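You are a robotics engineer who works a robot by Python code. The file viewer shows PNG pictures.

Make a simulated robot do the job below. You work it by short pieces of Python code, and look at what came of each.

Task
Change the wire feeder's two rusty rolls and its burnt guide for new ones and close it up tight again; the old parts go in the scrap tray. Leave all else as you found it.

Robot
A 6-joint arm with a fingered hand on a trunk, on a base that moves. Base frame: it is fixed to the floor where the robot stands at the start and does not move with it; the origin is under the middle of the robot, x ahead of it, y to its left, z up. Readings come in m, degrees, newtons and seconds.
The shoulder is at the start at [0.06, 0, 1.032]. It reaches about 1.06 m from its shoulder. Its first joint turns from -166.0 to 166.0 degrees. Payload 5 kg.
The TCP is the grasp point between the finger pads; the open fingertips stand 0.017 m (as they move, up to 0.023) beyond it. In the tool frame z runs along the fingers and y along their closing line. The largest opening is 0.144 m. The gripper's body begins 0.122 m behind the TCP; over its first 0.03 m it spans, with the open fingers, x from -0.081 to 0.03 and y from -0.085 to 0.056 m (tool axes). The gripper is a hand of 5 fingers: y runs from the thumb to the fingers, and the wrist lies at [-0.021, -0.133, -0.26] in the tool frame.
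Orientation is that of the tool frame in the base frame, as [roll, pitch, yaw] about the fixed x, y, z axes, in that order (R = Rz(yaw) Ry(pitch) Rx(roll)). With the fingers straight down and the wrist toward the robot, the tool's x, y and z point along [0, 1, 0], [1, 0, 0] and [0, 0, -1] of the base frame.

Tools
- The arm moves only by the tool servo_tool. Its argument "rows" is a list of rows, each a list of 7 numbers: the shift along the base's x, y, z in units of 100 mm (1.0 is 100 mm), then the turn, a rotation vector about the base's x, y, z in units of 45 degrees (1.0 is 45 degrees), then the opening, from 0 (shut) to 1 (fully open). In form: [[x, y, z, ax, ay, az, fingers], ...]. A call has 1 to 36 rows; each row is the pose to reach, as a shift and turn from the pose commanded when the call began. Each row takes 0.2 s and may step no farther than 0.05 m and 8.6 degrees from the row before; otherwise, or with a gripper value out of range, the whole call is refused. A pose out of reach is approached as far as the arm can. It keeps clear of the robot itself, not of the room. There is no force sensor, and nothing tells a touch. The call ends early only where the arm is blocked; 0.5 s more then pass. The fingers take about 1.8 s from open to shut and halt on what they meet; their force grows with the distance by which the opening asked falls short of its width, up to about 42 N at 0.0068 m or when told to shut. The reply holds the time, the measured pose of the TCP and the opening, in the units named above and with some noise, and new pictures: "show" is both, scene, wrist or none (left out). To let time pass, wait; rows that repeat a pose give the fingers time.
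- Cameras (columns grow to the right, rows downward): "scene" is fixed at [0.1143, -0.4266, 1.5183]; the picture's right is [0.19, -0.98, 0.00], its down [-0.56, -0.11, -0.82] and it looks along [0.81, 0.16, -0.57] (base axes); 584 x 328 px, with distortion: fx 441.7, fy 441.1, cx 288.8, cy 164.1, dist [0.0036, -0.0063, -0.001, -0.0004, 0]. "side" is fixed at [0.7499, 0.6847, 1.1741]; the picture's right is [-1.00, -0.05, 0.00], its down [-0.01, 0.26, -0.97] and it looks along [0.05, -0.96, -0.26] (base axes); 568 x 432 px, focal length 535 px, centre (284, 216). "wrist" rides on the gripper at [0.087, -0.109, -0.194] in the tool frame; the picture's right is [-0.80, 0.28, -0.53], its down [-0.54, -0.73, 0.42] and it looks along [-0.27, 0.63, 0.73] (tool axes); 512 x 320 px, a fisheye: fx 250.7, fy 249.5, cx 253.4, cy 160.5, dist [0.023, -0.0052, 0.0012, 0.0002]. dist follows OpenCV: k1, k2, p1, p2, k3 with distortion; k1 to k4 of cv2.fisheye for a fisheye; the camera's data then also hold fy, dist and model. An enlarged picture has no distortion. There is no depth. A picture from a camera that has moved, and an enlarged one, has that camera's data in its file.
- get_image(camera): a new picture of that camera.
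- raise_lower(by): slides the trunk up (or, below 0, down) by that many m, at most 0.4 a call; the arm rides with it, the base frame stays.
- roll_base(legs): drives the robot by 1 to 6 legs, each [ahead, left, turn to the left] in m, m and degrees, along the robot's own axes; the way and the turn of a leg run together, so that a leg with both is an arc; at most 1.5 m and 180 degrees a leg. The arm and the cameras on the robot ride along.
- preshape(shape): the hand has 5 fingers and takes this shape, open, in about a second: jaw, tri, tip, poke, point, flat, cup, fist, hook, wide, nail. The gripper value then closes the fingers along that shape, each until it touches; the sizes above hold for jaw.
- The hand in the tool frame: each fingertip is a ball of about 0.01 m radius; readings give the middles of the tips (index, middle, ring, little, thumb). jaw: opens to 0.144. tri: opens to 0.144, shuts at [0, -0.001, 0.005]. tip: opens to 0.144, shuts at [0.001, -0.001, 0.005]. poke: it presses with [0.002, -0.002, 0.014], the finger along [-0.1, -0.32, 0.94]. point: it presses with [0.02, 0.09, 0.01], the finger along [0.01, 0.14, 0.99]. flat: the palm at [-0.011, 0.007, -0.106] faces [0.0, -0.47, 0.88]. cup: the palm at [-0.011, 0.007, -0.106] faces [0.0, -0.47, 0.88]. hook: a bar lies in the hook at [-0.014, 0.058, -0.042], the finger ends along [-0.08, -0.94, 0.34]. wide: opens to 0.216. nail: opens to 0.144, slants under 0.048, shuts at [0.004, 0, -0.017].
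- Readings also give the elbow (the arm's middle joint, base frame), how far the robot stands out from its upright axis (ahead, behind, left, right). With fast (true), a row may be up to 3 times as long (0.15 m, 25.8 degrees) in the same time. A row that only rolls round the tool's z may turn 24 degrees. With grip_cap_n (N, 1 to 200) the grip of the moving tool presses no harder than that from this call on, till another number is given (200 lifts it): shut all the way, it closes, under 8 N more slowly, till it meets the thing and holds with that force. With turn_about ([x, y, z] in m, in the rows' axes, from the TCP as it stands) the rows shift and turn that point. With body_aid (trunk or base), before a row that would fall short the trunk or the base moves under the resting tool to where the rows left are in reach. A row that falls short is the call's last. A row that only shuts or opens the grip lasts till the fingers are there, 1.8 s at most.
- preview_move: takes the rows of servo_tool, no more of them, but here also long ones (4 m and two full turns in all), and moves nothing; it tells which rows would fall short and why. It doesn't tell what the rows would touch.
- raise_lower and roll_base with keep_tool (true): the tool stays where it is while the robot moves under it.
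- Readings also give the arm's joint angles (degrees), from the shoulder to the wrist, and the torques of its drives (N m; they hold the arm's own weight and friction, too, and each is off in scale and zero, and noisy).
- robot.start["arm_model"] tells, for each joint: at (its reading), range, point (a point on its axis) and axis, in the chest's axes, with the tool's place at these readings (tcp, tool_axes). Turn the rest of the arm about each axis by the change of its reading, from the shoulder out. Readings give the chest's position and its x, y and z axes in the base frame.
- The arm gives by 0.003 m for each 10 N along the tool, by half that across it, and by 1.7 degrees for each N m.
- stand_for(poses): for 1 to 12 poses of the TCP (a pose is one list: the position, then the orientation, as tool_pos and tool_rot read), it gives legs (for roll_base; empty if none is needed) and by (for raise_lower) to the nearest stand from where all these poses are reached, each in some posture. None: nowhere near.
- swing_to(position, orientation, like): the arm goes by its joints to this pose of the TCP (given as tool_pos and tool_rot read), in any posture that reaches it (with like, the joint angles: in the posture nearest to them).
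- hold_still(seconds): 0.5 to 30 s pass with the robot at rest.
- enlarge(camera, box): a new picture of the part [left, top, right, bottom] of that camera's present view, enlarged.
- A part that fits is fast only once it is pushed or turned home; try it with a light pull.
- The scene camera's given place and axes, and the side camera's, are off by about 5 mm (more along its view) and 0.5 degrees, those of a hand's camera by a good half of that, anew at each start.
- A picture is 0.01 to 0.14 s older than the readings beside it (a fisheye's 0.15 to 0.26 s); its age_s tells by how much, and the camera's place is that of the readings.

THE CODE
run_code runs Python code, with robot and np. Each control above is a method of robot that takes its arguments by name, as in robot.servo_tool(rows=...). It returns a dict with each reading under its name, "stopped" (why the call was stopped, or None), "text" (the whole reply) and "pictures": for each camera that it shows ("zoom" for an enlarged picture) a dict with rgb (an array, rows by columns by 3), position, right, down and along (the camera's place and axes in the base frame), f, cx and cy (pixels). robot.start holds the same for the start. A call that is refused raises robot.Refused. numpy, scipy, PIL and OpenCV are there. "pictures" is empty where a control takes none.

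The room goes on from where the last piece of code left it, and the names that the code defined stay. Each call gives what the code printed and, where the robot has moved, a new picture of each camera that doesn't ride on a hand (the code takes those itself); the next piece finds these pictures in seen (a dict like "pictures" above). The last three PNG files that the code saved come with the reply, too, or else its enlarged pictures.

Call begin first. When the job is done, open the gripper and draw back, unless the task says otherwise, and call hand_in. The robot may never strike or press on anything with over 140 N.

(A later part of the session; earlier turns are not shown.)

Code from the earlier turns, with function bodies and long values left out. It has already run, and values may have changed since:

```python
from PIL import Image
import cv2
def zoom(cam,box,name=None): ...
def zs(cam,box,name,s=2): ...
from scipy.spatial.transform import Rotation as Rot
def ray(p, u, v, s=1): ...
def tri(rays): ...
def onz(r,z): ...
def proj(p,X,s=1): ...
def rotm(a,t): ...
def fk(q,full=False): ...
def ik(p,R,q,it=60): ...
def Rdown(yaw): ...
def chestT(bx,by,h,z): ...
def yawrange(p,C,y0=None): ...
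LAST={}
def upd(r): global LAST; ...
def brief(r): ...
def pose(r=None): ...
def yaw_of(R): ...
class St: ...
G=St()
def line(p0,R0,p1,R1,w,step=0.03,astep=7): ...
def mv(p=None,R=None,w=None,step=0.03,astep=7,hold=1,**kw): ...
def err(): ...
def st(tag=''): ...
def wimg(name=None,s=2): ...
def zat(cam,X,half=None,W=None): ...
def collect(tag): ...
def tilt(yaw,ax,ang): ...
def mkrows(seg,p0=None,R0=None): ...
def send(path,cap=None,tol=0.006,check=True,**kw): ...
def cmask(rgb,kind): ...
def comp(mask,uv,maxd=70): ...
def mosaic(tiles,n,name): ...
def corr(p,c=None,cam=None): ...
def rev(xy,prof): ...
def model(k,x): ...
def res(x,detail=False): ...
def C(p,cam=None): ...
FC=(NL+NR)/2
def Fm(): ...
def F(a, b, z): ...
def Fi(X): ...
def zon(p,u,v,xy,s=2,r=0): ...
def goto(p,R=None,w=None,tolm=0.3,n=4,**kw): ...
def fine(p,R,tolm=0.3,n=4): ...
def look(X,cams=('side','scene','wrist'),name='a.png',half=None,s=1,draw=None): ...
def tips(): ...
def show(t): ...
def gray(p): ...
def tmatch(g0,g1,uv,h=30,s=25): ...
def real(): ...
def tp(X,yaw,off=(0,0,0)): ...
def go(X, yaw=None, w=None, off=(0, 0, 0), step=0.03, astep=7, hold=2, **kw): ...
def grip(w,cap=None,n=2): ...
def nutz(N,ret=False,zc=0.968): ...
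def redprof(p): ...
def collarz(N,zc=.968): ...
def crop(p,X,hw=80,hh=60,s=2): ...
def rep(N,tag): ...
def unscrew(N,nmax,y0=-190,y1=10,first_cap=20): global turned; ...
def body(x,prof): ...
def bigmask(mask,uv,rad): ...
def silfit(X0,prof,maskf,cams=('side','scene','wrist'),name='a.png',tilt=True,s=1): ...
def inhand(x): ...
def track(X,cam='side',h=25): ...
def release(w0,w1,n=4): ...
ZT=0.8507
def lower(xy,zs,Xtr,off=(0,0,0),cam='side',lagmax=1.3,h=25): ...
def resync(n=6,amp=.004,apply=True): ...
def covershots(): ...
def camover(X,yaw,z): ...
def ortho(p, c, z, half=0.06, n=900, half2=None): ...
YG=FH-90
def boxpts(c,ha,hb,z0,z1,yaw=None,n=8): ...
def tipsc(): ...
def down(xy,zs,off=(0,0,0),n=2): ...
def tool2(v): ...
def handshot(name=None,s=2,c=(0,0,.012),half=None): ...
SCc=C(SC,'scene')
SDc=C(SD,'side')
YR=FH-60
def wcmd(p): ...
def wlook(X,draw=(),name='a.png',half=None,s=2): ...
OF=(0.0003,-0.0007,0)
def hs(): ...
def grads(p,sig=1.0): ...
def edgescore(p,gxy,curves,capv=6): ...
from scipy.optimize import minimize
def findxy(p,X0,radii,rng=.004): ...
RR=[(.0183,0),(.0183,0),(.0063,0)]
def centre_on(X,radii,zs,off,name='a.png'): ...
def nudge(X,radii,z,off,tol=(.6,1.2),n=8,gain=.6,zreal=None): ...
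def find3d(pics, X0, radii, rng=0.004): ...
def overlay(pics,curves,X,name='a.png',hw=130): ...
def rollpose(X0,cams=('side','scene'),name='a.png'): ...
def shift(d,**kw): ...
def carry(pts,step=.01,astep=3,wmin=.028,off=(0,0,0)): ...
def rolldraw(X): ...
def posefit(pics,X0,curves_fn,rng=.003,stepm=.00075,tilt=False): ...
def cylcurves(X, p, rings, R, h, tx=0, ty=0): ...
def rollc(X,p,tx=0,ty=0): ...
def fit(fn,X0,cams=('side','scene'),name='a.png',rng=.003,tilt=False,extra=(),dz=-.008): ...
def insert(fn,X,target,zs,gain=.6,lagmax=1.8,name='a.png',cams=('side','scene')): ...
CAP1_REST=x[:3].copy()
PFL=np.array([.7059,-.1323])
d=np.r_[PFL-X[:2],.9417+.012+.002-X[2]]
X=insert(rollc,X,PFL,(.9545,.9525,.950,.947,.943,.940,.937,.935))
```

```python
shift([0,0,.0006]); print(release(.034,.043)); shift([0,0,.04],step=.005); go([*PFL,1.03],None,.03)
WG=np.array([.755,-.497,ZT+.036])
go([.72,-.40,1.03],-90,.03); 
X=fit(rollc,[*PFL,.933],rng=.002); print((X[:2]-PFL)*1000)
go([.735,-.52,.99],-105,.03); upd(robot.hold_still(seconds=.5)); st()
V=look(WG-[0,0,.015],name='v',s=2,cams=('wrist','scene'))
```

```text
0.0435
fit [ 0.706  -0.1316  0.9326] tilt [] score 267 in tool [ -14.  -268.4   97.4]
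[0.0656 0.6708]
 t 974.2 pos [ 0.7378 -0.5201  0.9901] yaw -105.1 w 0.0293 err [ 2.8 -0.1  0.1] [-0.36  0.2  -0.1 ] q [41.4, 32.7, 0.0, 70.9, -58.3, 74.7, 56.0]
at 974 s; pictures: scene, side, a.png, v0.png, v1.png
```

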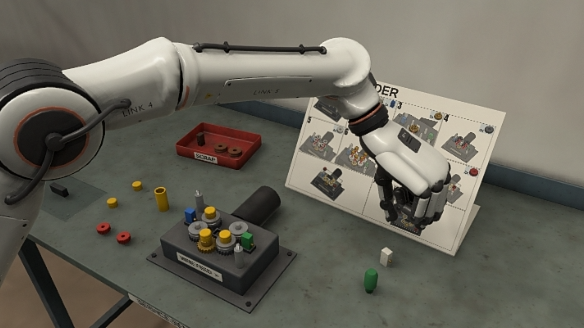

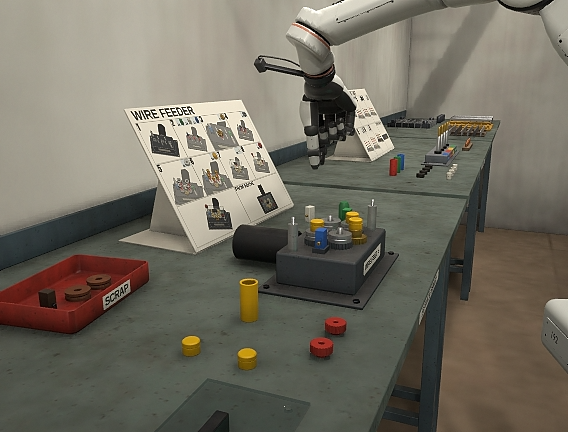

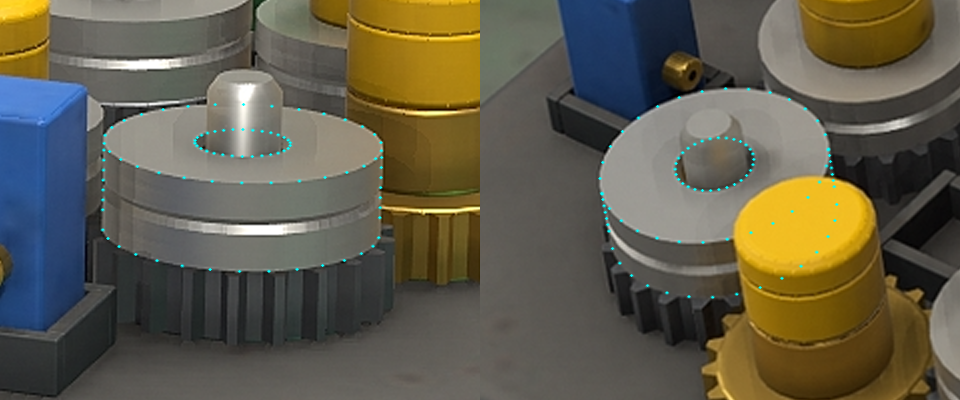

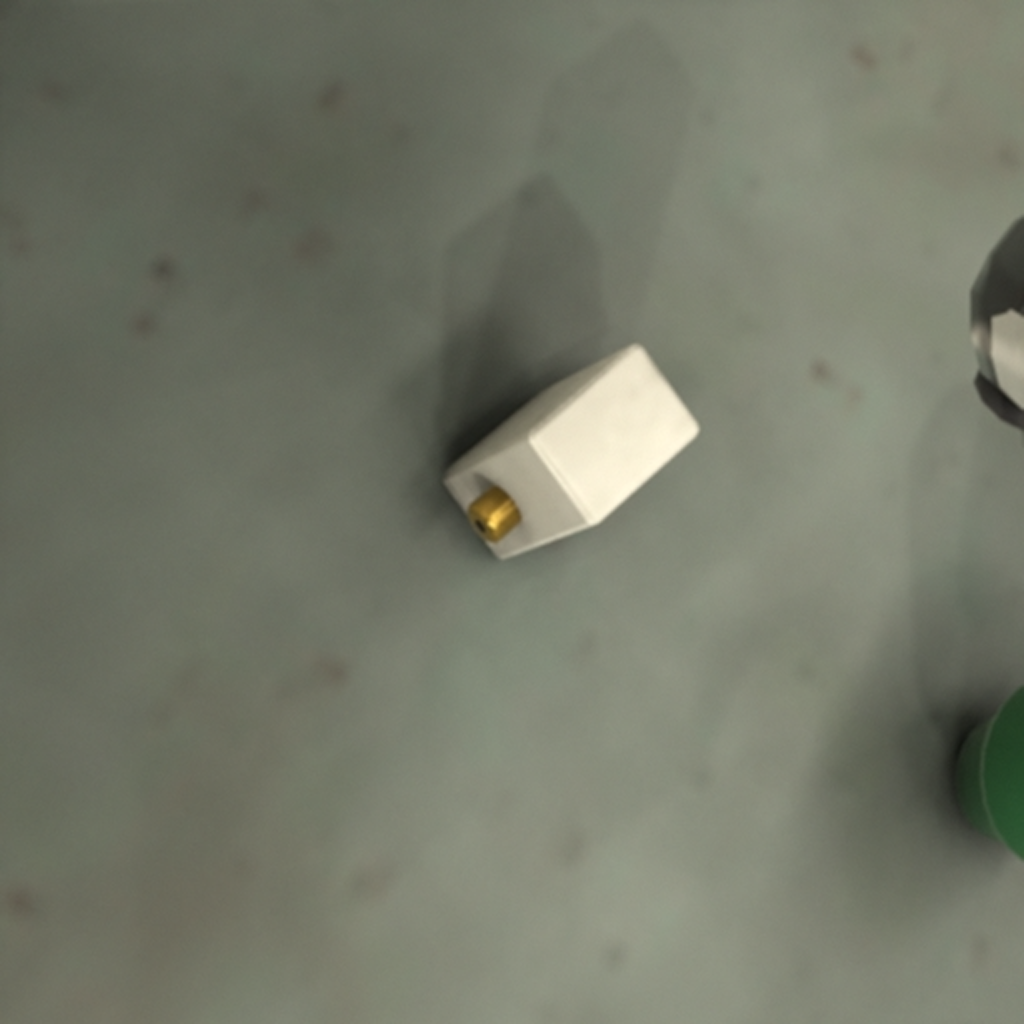

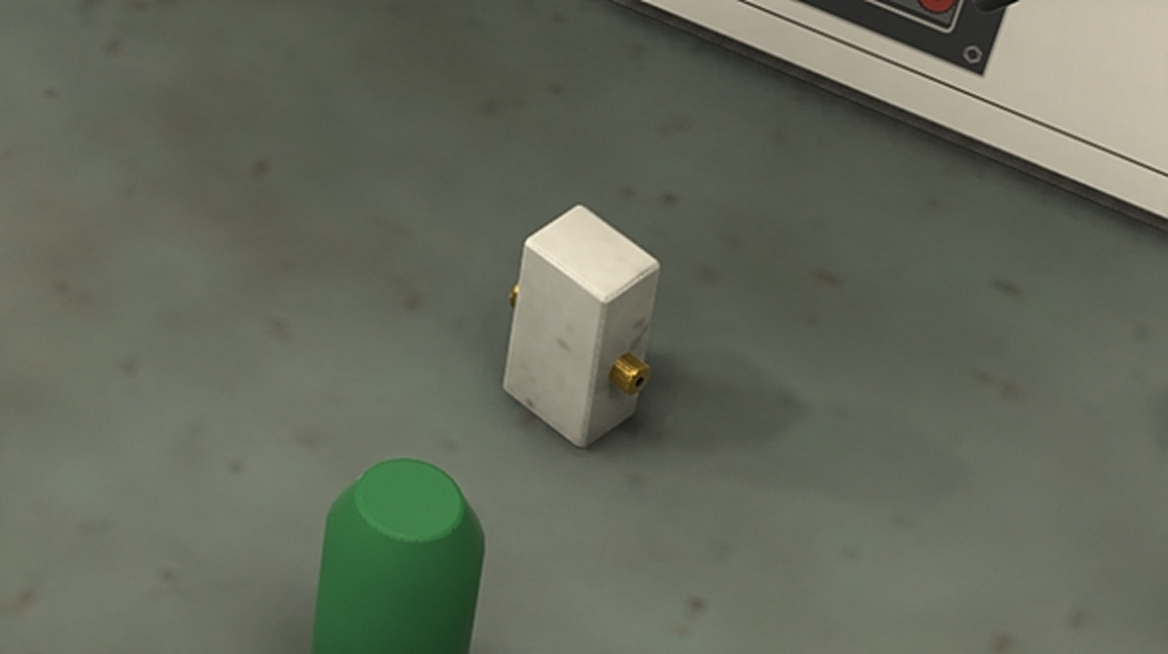

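```python
cs=[(639,343),(701,429),(594,526),(527,436)]
P=np.array([onz(ray(V['wrist'],*c,2),WG[2]) for c in cs]); print(P,P.mean(0),[np.linalg.norm(P[i]-P[(i+1)%4]) for i in range(4)])
dl=(P[0]-P[3])+(P[1]-P[2]); print('long axis heading',np.degrees(np.arctan2(dl[1],dl[0])))
HX,HY,HH=.0069,.0089,.036
def boxcurves(X,p,yaw,tx=0,ty=0,n=12):
    # yaw = heading of the long axis; X = top centre
    M=Rot.from_rotvec([tx,ty,0],degrees=True).as_matrix()@rotm(np.array([0,0,1.]),np.radians(yaw))
    h=np.array([HY,HX,HH/2]); c=X-M@[0,0,HH/2]; v=M.T@(p['position']-c); out=[]
    for ax in range(3):
        o=[i for i in range(3) if i!=ax]
        for s0 in(-1,1):
            for s1 in(-1,1):
                if not(v[o[0]]*s0>h[o[0]] or v[o[1]]*s1>h[o[1]]): continue
                m=n*2 if ax==2 else n
                Q=np.zeros((m,3)); Q[:,ax]=np.linspace(-h[ax]+.0015,h[ax]-.0015,m)
                both=(v[o[0]]*s0>h[o[0]] and v[o[1]]*s1>h[o[1]])
                Q[:,o[0]]=s0*(h[o[0]]-.0002); Q[:,o[1]]=s1*(h[o[1]]-.0002); out.append(Q@M.T+c)
    return out
def boxfit(X0,yaw0,cams=('side','scene'),name='a.png',rng=.002,tilt=True,wr=None,extra=()):
    X0=np.array(X0,float); pics=[C(zat(c,X0-[0,0,.018])) for c in cams]
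    if wr: pics=[wr(p) if p['cam']=='wrist' else p for p in pics]
    X,_,_=posefit(pics,X0,lambda X,p:boxcurves(X,p,yaw0),rng,stepm=.0008)
    gs=[grads(p,1.1) for p in pics]
    def f(d): return -sum(edgescore(p,g,boxcurves(X+d[:3]/1000,p,yaw0+d[3],*d[4:]),capv=4) for p,g in zip(pics,gs))
    n=6 if tilt else 4; best=None
    starts=[np.zeros(n)]+([np.r_[0,0,0,a,b,c] for a,b,c in((3,0,0),(-3,0,0),(0,2,0),(0,-2,0),(0,0,2),(0,0,-2))] if tilt else [np.r_[0,0,0,4.],np.r_[0,0,0,-4.]])
    for x0 in starts:
        o=minimize(f,x0,method='Nelder-Mead',options=dict(xatol=.02,fatol=.02,maxfev=700,initial_simplex=x0+np.vstack([np.zeros(n),np.diag(([.3]*3+[2,1,1])[:n])])))
        if best is None or o.fun<best.fun: best=o
    d=best.x; X=X+d[:3]/1000; yaw=yaw0+d[3]; t=d[4:] if tilt else np.zeros(2)
    ims=[]
    for p in pics:
        im=cv2.resize(p['rgb'],None,fx=2,fy=2,interpolation=cv2.INTER_CUBIC)
        for D in [c[::2] for c in boxcurves(X,p,yaw,*t)]+list(extra):
            for u,v in proj(p,D,2): cv2.circle(im,(int(u*16),int(v*16)),14,(255,0,255),-1,cv2.LINE_AA,4)
        u,v=proj(p,X-[0,0,.02],2)[0].astype(int); ims.append(np.array(Image.fromarray(im).crop((u-240,v-240,u+240,v+240))))
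    if name: mosaic(ims,len(ims),name)
    bot=X-Rot.from_rotvec([*t,0],degrees=True).as_matrix()@[0,0,HH]
    print('box top',X,'bottom',bot,'yaw %.1f'%yaw,'tilt',np.round(t,1),'score %.0f'%-best.fun,'in tool',(G.R.T@(X-G.p)*1000).round(1))
    return X,yaw,t,bot
XG,yg,t,bot=boxfit(P.mean(0),np.degrees(np.arctan2(dl[1],dl[0])),cams=('side','scene','wrist'),tilt=False)
```

```text
[[ 0.7543 -0.5079  0.8867]
 [ 0.7444 -0.4992  0.8867]
 [ 0.7556 -0.486   0.8867]
 [ 0.7659 -0.4947  0.8867]] [ 0.7551 -0.497   0.8867] [np.float64(0.013218327292107535), np.float64(0.017320497567571327), np.float64(0.013445447251861076), np.float64(0.01754317997367996)]
long axis heading -130.85809163014406
box top [ 0.7548 -0.4973  0.8867] bottom [ 0.7548 -0.4973  0.8507] yaw -130.7 tilt [0. 0.] score 369 in tool [ 13.3 -27.1 103.3]
at 974 s; pictures: a.png
```

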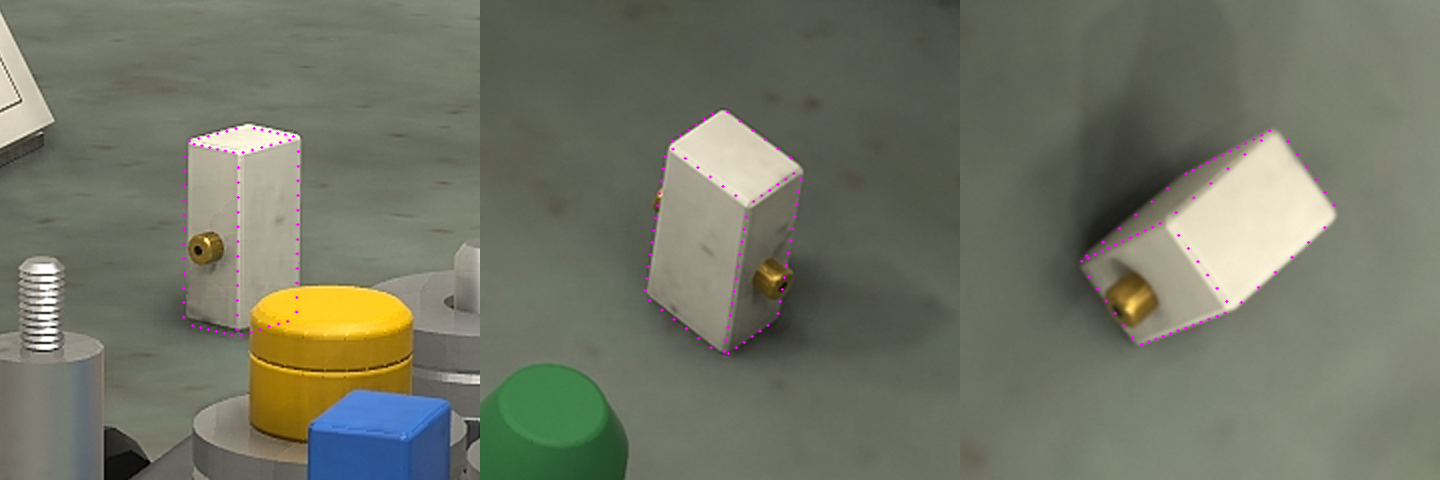

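```python
TL,e=tri([ray(SCc,320,67),ray(SDc,124,108)]); BL=onz(ray(SCc,286,186),ZT+.003); BRs=onz(ray(SCc,455,256),ZT+.003); print(TL,e,BL,BRs)
nrm=np.cross(BRs-BL,TL-BL); nrm/=np.linalg.norm(nrm); nrm*=np.sign(nrm[2])
p_,R_=tp([*XG[:2],.888],yg)
for n_,v in dict(cam=(.087,-.109,-.194),wrist=(-.021,-.133,-.26),side=(.034,0,0),thumb=(.02,-.07,-.1)).items(): print(n_,(p_+R_@np.array(v)-BL)@nrm)
go([*XG[:2],.97],yg,.028,OF); go([*XG[:2],.915],off=OF,step=.01); upd(robot.hold_still(seconds=.5)); st()
XW,yw,_,_=boxfit(XG,yg,cams=('wrist',),tilt=False,wr=wcmd,rng=.0024)
V=look(XG,name='b.png',cams=('scene','side'),half=dict(scene=130,side=140))
```

```text
[ 1.101  -0.3122  1.1165] [0.0012, 0.0012] [ 0.9676 -0.2531  0.8537] [ 0.7978 -0.636   0.8537]
cam 0.09408624311822751
wrist 0.21049676709936344
side 0.07169864550754482
thumb 0.11434664303170099
 t 977.9 pos [ 0.7574 -0.498   0.9141] yaw -130.8 w 0.0281 err [ 3.3 -0.4 -0.9] [-0.16  0.27 -0.14] q [37.1, 46.3, 0.0, 59.4, -66.8, 95.5, 73.6]
box top [ 0.7531 -0.4958  0.8872] bottom [ 0.7531 -0.4958  0.8512] yaw -129.0 tilt [0. 0.] score 100 in tool [-2.  -0.7 27.8]
at 978 s; pictures: scene, side, a.png, b.png
```

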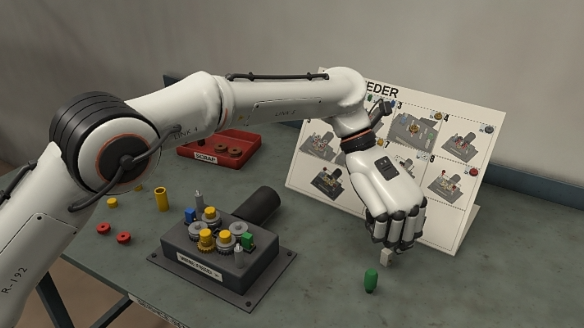

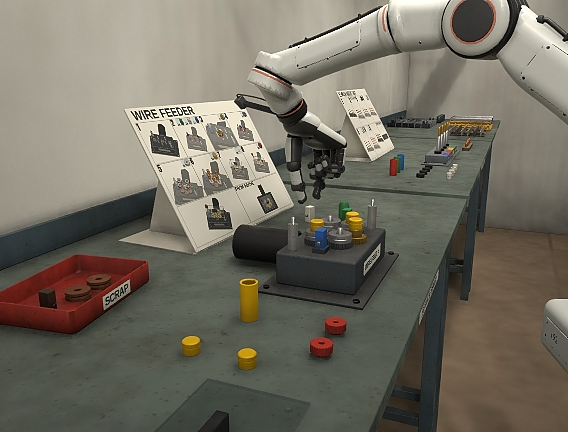

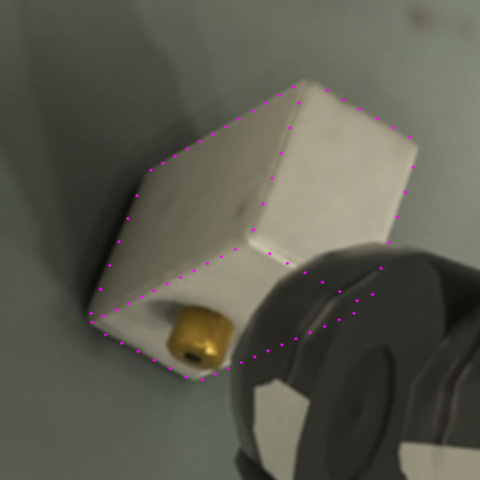

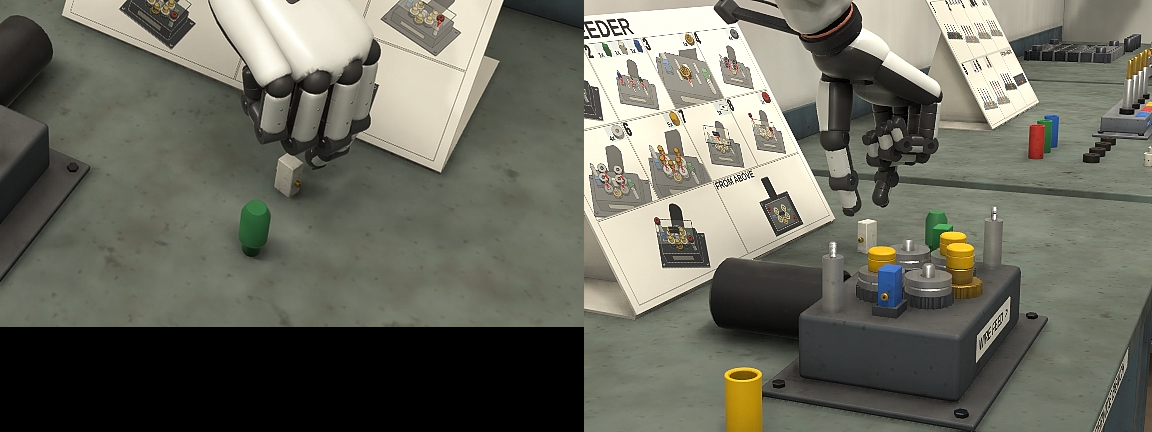

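```python
def findxy2(p,X0,fn,rng=.004):
    g=grads(p,1.3); X0=np.array(X0,float)
    f=lambda d: -edgescore(p,g,fn(X0+[d[0]/1000,d[1]/1000,0],p))
    gr=np.arange(-rng,rng+1e-9,.0004)*1000; best=np.array(min(((f((a,b)),a,b) for a in gr for b in gr))[1:])
    o=minimize(f,best,method='Nelder-Mead',options=dict(xatol=.01,initial_simplex=best+np.array([[0,0],[.3,0],[0,.3]])))
    return X0+[o.x[0]/1000,o.x[1]/1000,0],-o.fun
def nudge2(X,fn,z,off,tol=(.6,1.2),n=8,gain=.6,name='a.png'):
    X=np.array(X,float); aim=X.copy()
    for i in range(n):
        go([*aim[:2],z],off=off,step=.005); upd(robot.hold_still(seconds=.5))
        p=wcmd(C(zat('wrist',X)))
        X,s=findxy2(p,aim,fn); e=(G.R.T@(X-G.p)-np.array(off))[:2]*1000; print('in tool err',e.round(1),'score %.0f'%s,err()[0].round(1))
        if abs(e[0])<tol[0] and abs(e[1])<tol[1]: break
        aim=aim+gain*(X-aim)
    if name: overlay([p],[c[::2] for c in fn(X,p)],X,name,hw=200)
    return aim
gfn=lambda X,p: boxcurves(X,p,yg)
aim=nudge2(np.r_[XW[:2],.8865],gfn,.900,OF,tol=(1,1.5),n=3)
aim=nudge2(aim,gfn,.8877,OF,tol=(.6,1.0))
print(grip(0,cap=6,n=3),LAST['fingertips'][0],LAST['fingertips'][4])
print(grip(0,cap=12,n=3),LAST['fingertips'][0],LAST['fingertips'][4])
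shift([0,0,.008],step=.002); upd(robot.hold_still(seconds=.5)); print(LAST['grip_width'])
X,yw,t,bot=boxfit(XG+[0,0,.008],yg,cams=('side','scene','wrist'),name='b.png')
```

```text
in tool err [3.1 0.8] score 80 [ 0.9  0.6 -0.5]
in tool err [-0.6 -1.4] score 74 [ 1.  -0.5 -0.6]
in tool err [-0.4 -0. ] score 79 [ 1.5  0.1 -0.5]
0.0152 [0.0015, 0.0178, 0.0061] [0.0001, -0.0169, 0.0039]
0.014 [0.0013, 0.0167, 0.006] [0.0001, -0.0169, 0.0039]
0.0144
box top [ 0.7541 -0.4994  0.8961] bottom [ 0.7543 -0.4985  0.8601] yaw -129.7 tilt [ 1.4 -0.3] score 226 in tool [ 1.6  0.8 -0.4]
at 987 s; pictures: scene, side, a.png, b.png
```

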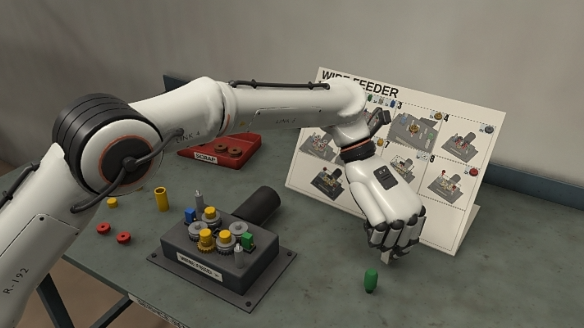

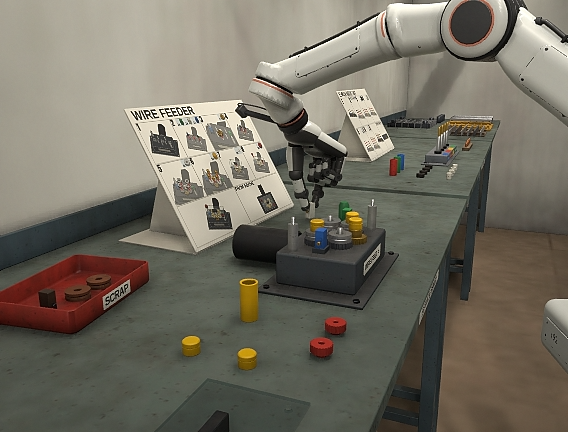

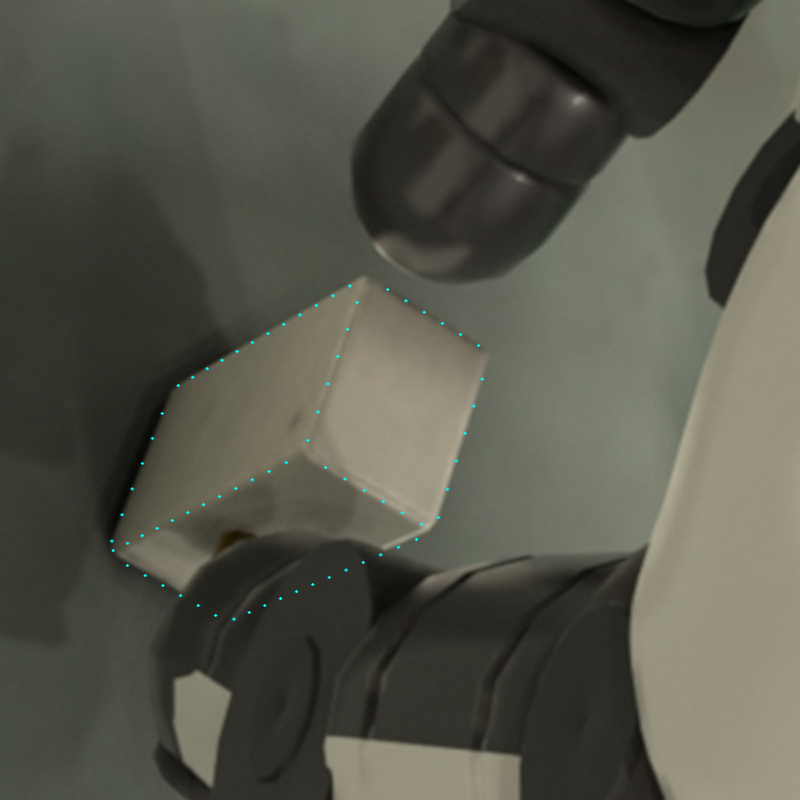

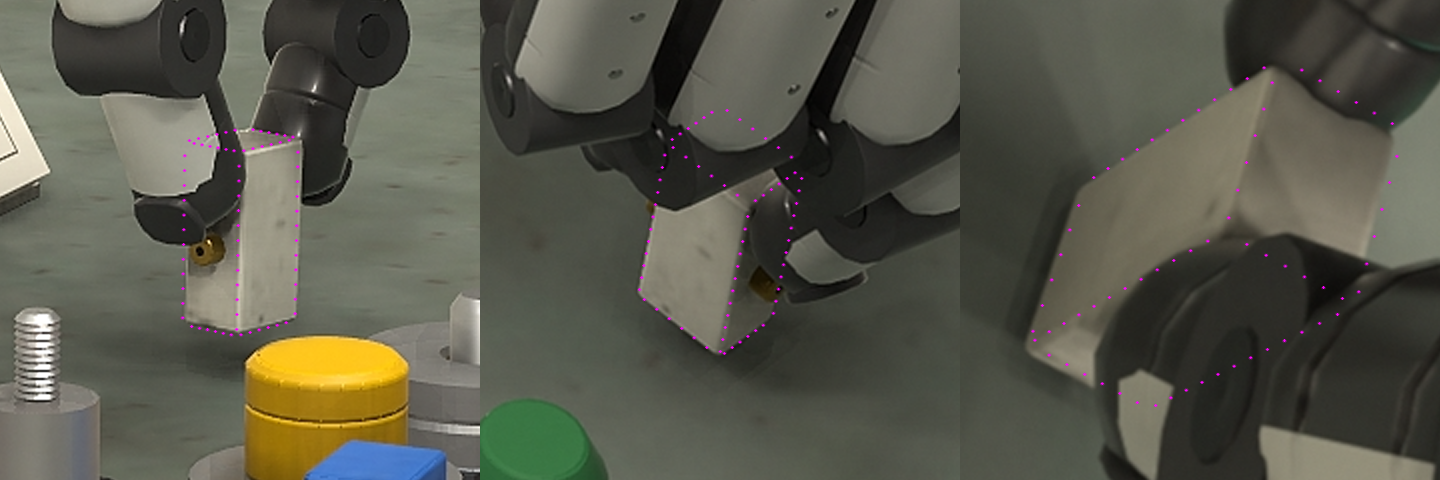

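```python
go(G.p+[0,0,.05],step=.008)
V=look(F(0,0,.919),name='v',s=2,cams=('scene',),half=dict(scene=25),draw=[boxpts(FC,.0075,.0095,.919,.919)])
carry([([.745,-.45,1.0],-125),([.72,-.30,1.03],-115),(F(0,0,1.02),YG),(F(0,0,.995),YG)],step=.012,wmin=.011,off=(0.0005,-.0005,0))
upd(robot.hold_still(seconds=.5)); st()
X,yw,t,bot=boxfit(tool2((0.0005,-.0005,.001)),YG,cams=('side','scene'),name='b.png',rng=.0032); print(Fi(X),Fi(bot),yw-YG)
```

```text
w 0.0144; w 0.0132; w 0.0132; w 0.0136; 
 t 998.8 pos [ 0.7125 -0.1714  0.9957] yaw -110.3 w 0.0136 err [ 0.9 -0.7  0.7] [ 0.04  0.41 -0.2 ] q [8.9, 5.6, 0.0, 107.4, -65.3, 93.9, 84.4]
box top [ 0.7127 -0.172   0.996 ] bottom [ 0.7123 -0.1719  0.96  ] yaw -108.5 tilt [0.2 0.6] score 171 in tool [ 1.5  0.8 -1. ]
[ 0.001  -0.0013  0.996 ] [ 0.0006 -0.0013  0.96  ] 1.5825911045203327
at 999 s; pictures: scene, side, v0.png, b.png
```

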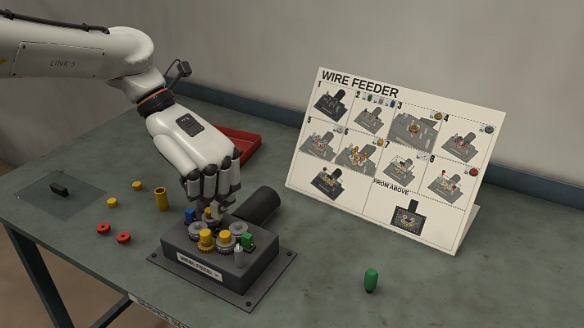

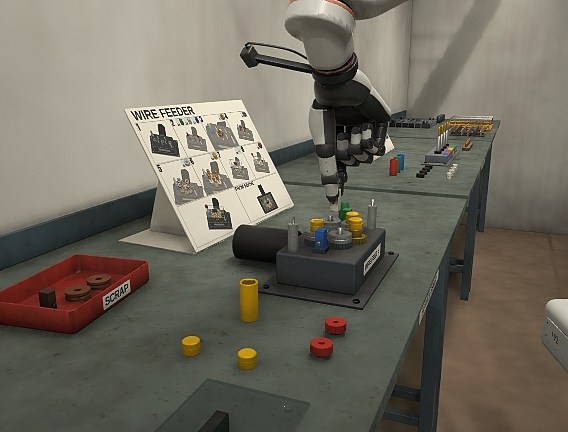

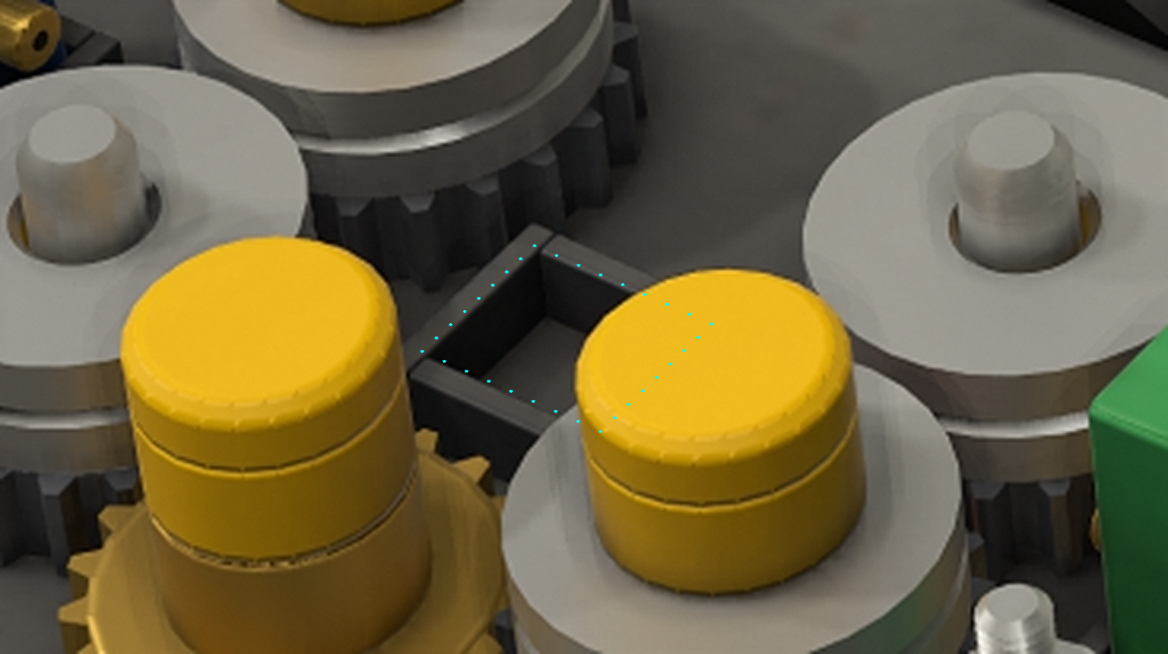

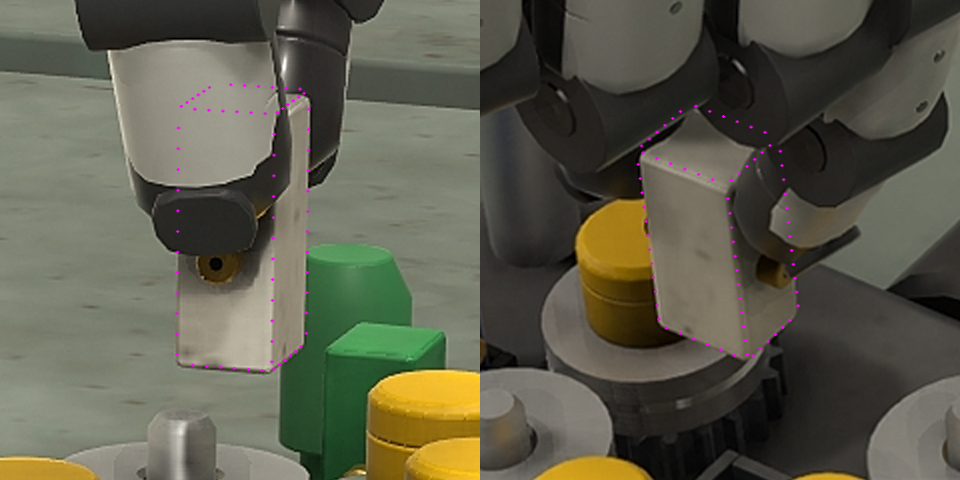

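```python
go(G.p,G.yaw-1.5)
SOCK=[boxpts(FC,.0075,.0095,.9187,.9187)]
for zb in (.945,.930,.9215):
    d=np.r_[(FC-bot[:2])*.8,zb-bot[2]]; shift(d,step=.004); upd(robot.hold_still(seconds=.5))
    X,yw,t,bot=boxfit(X+d,YG,cams=('side','scene'),name='b.png',rng=.0016,extra=SOCK); print('   ',Fi(X),Fi(bot),'yaw err %.1f'%(yw-YG),LAST['grip_width'])
handshot('a.png',2,c=(0,0,.03),half=30)
```

```text
box top [ 0.7127 -0.1716  0.9803] bottom [ 0.7141 -0.1699  0.9444] yaw -109.1 tilt [ 2.7 -2.1] score 182 in tool [ 2.   1.4 -0.3]
    [ 0.0009 -0.0009  0.9803] [0.0016 0.0011 0.9444] yaw err 1.0 0.0129
box top [ 0.7122 -0.1715  0.965 ] bottom [ 0.7123 -0.171   0.9291] yaw -114.6 tilt [ 0.8 -0. ] score 164 in tool [2.7 0.5 0.6]
    [ 0.0004 -0.001   0.965 ] [ 0.0002 -0.0005  0.9291] yaw err -4.5 0.013
box top [ 0.7119 -0.1704  0.958 ] bottom [ 0.7121 -0.1693  0.9221] yaw -113.6 tilt [ 1.7 -0.4] score 139 in tool [2.1 0.  0. ]
    [-0.0003 -0.      0.958 ] [-0.0005  0.001   0.9221] yaw err -3.5 0.0142
at 1005 s; pictures: scene, side, b.png, a.png
```

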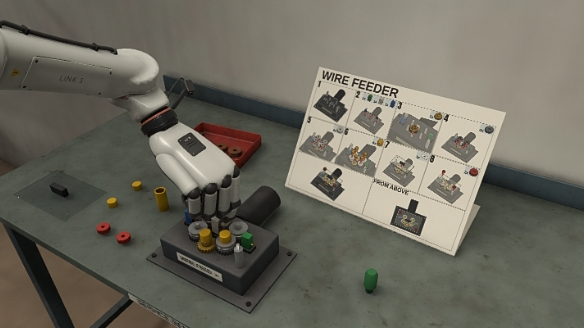

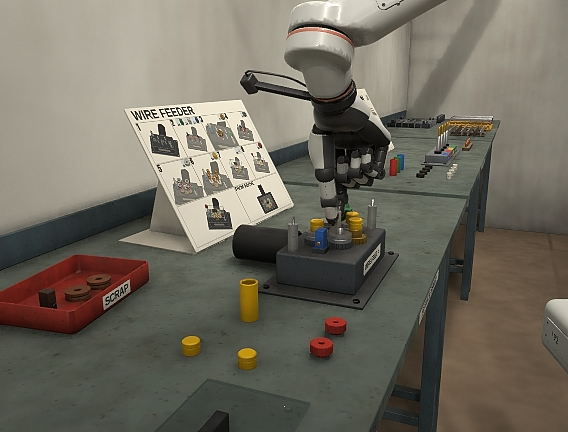

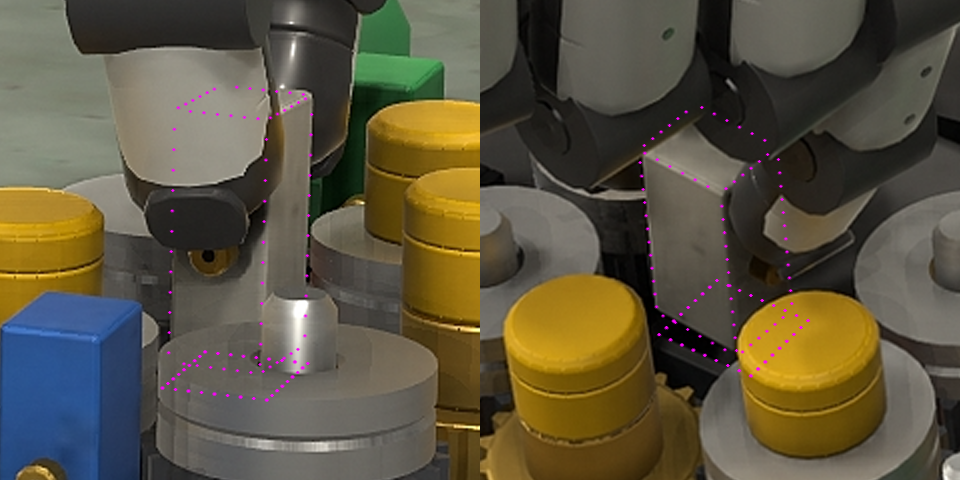

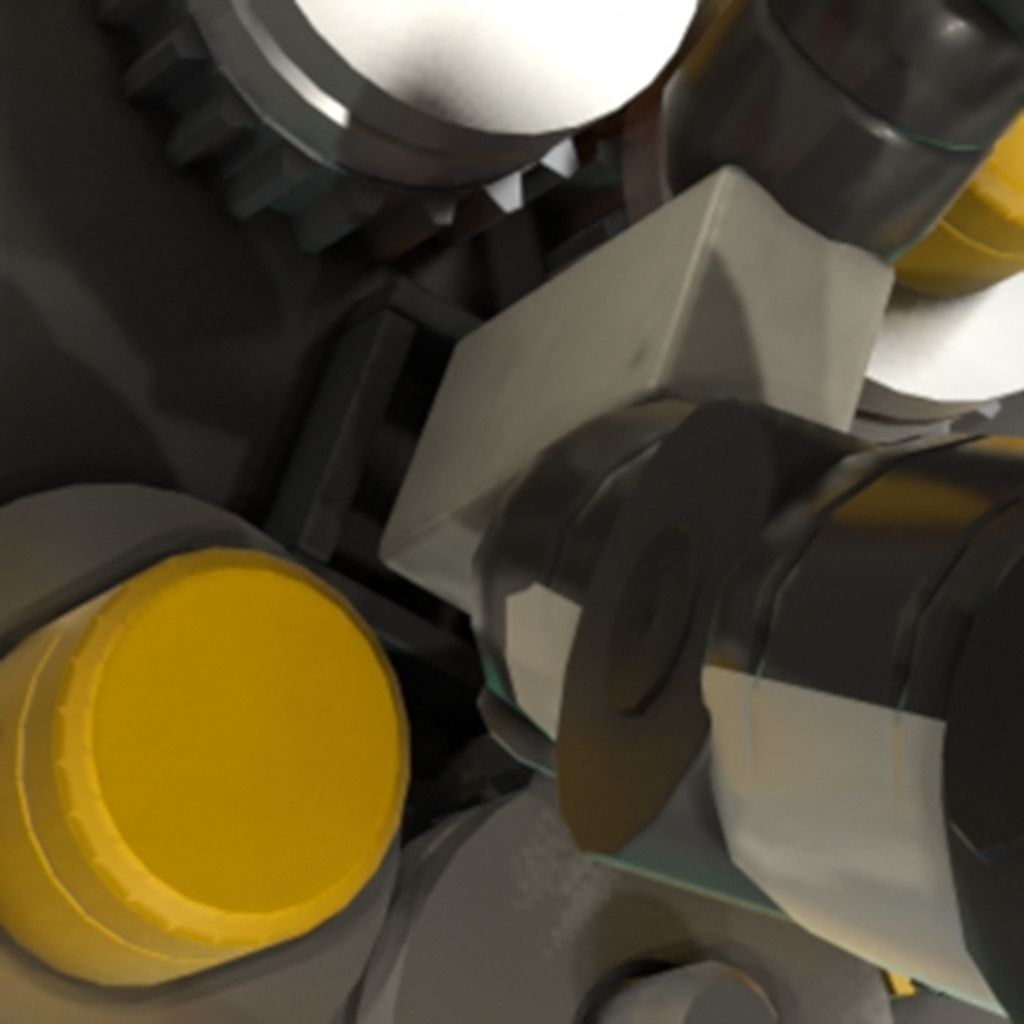

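```python
pm,Rm=pose(); Wp=C(handshot('a.png',2,c=(0,0,.03),half=30))
for n_,uv,z in (('sock BR',(417,322),.9187),('sock BL',(331,559),.9187),('g BR',(457,342),.9222),('g BL',(380,553),.9222),('g top BR',(730,163),.9578),('g top FR',(895,267),.9578)):
    print(n_,(Fi(onz(ray(Wp,*uv,2),z))*1000).round(1))
```

```text
sock BR [  7.5  -8.6 918.7]
sock BL [  7.3   9.7 918.7]
g BR [  5.5  -6.9 922.2]
g BL [  5.5   9.3 922.2]
g top BR [  5.7  -8.6 957.8]
g top FR [ -7.4  -8.2 957.8]
at 1005 s; pictures: a.png
```

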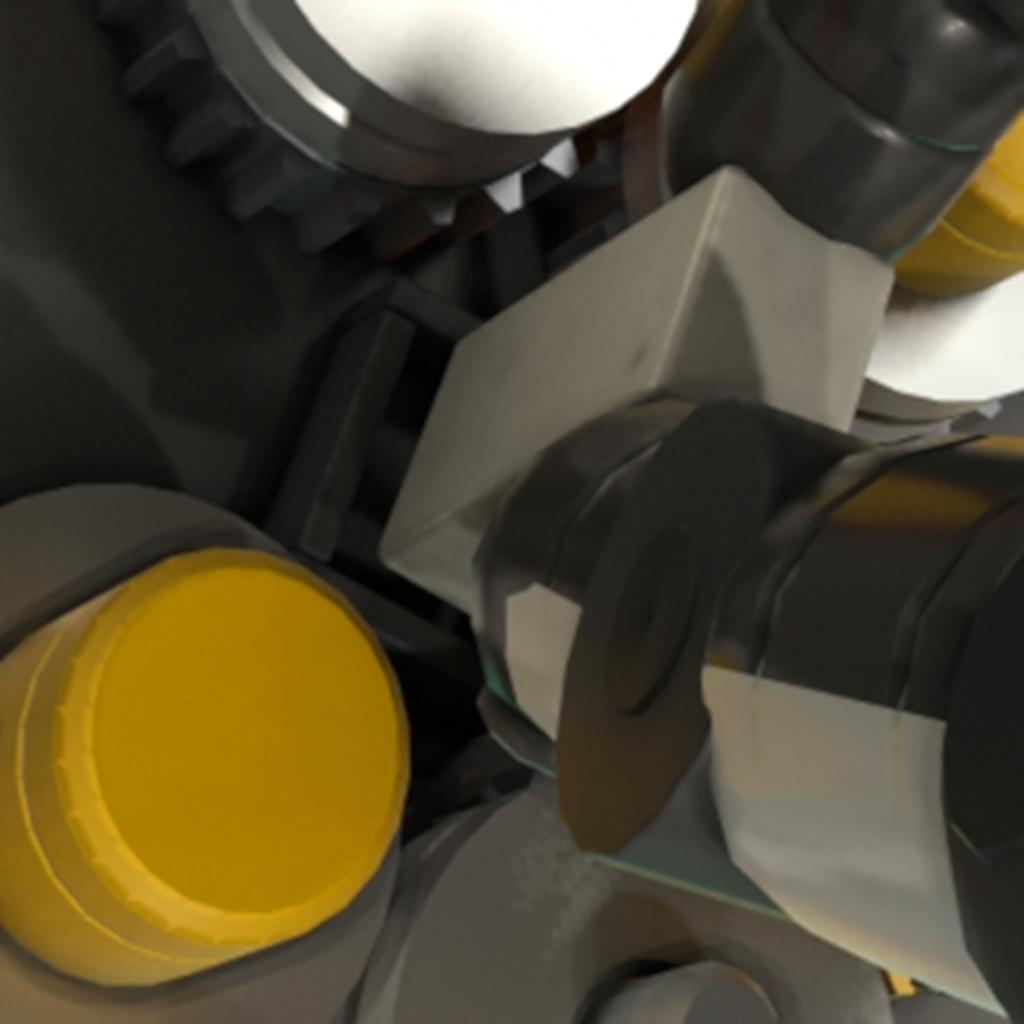

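```python
def fsh(a,b,z,**kw): shift(np.r_[Fm()@[a/1000,b/1000],z/1000],**kw)
def guidetop(X,name='b.png'):
    pics=[C(zat(c,X-[0,0,.018])) for c in ('side','scene')]
    X,_,s=posefit(pics,X,lambda X,p:boxcurves(X,p,YG,1.4,-.4),.0016,stepm=.0008)
    if name: overlay(pics,[c[::2] for p in pics[1:] for c in boxcurves(X,p,YG,1.4,-.4)],X-[0,0,.015],name,hw=120)
    return X
tiles=[]
fsh(.8,-.8,-2); X=guidetop(X-[0,0,.002]); print((Fi(X)*1000).round(1),G.p[2],LAST['joint torques'][:4]); tiles.append(handshot(c=(0,0,.03),half=30)['rgb'])
for i in range(2):
    fsh(0,0,-1.5); X=guidetop(X-[0,0,.001]); print((Fi(X)*1000).round(1),G.p[2],LAST['joint torques'][:4],LAST['grip_width']); tiles.append(handshot(c=(0,0,.03),half=30)['rgb'])
mosaic([np.clip((t/255.)**.7*255,0,255).astype(np.uint8) for t in tiles],3,'a.png')
```

```text
[  0.9  -1.3 955.8] 0.9560483717416342 [-1.39, -19.26, 2.13, -14.28]
[  0.3  -1.7 954.1] 0.9545483717416342 [-1.44, -19.33, 1.62, -14.12] 0.0142
[  0.4  -1.5 952.6] 0.9530483717416343 [-1.3, -18.84, 2.18, -13.81] 0.0138
at 1007 s; pictures: scene, side, b.png, a.png
```

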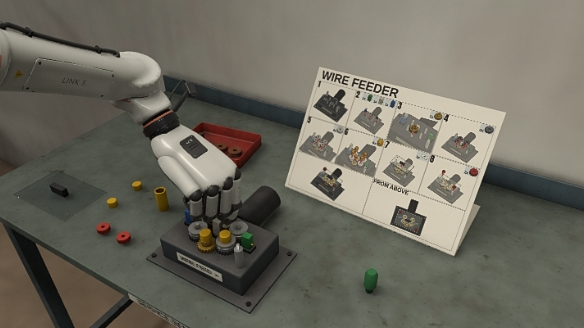

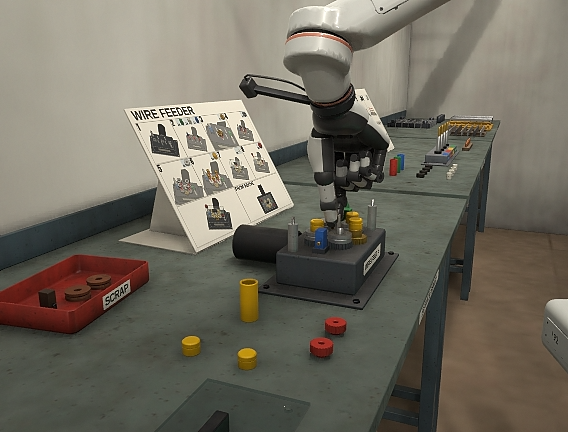

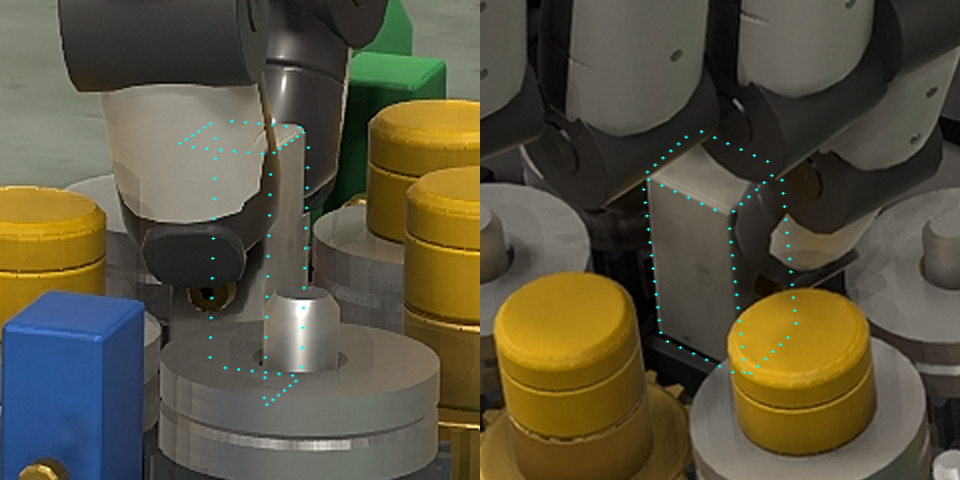

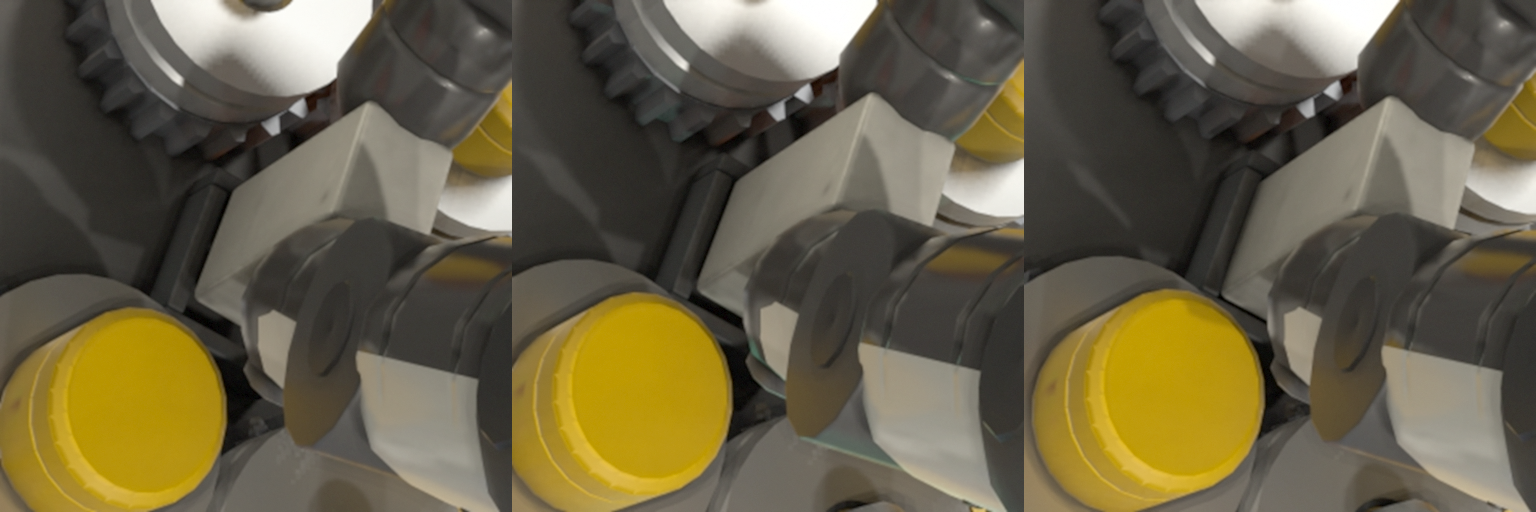

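```python
for db,dz in ((.4,-1.5),(.4,-1.5),(.2,-1.5),(0,-1.5),(0,-1)):
    fsh(0,db,dz); X=guidetop(X-[0,0,.001]); print((Fi(X)*1000).round(1),round(G.p[2],4),LAST['joint torques'][:4],LAST['grip_width'])
    if (X[2]-G.p[2])>.002: break
```

```text
[ -0.2  -0.8 950.7] 0.9515 [-1.08, -18.79, 2.17, -14.1] 0.0138
[ -0.1  -0.1 949.5] 0.95 [-1.68, -18.74, 1.53, -14.08] 0.0138
[ -0.6  -0.4 948.5] 0.9485 [-1.13, -19.34, 2.24, -13.88] 0.0138
[ -0.1  -0.7 947. ] 0.947 [-1.75, -19.35, 2.01, -13.6] 0.0137
[ -0.5  -1.2 946.8] 0.946 [-0.88, -18.43, 2.21, -13.93] 0.0137
at 1010 s; pictures: scene, side, b.png
```

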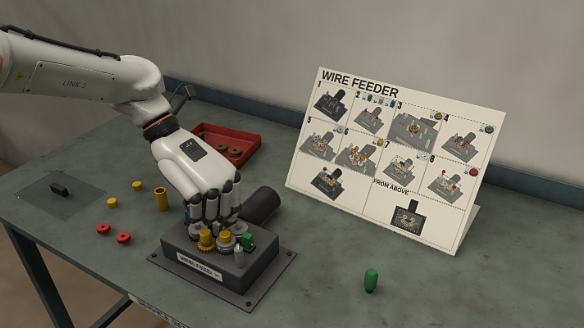

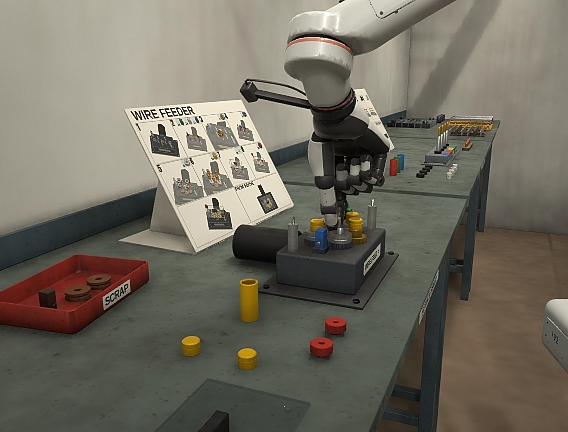

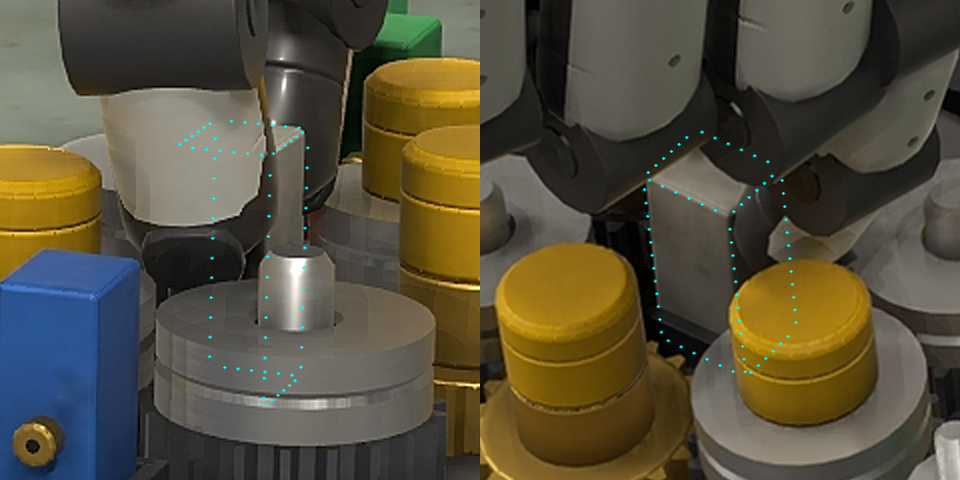

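```python
fsh(0,0,.8); print(release(.016,.0205),LAST['fingertips'][0],LAST['fingertips'][4])
go(G.p+[0,0,.004],w=.022,step=.001); print(LAST['grip_width'])
shift([0,0,.03],step=.004); go(F(0,0,1.02),None,.03); go(F(.05,.25,1.02),-20,.032); go([*CAP1_REST[:2],.93],-20,.032)
X,yw,t,bot=boxfit(F(0,0,.9468),YG,cams=('side','scene'),name='b.png',rng=.0008); print(Fi(X))
X,yw,t,bot=boxfit(F(0,.07,.9468),YG,cams=('side','scene'),name=None,rng=.0008); print(Fi(X))
V=look(F(0,0,.935),name='v',s=2,cams=('scene',))
```

```text
0.0211 [0.0007, 0.0199, 0.0045] [0.0007, -0.0157, 0.0032]
0.0254
box top [ 0.7106 -0.1698  0.9472] bottom [ 0.7103 -0.1682  0.9113] yaw -103.9 tilt [2.6 0.5] score 93 in tool [-323.5  -79.7  -17.2]
[-0.0017  0.0001  0.9472]
box top [ 0.7364 -0.1047  0.9462] bottom [ 0.7365 -0.1053  0.9102] yaw -108.4 tilt [-0.9 -0.2] score 183 in tool [-253.5  -77.8  -16.2]
[0.0001 0.07   0.9462]
at 1024 s; pictures: scene, side, b.png, v0.png
```

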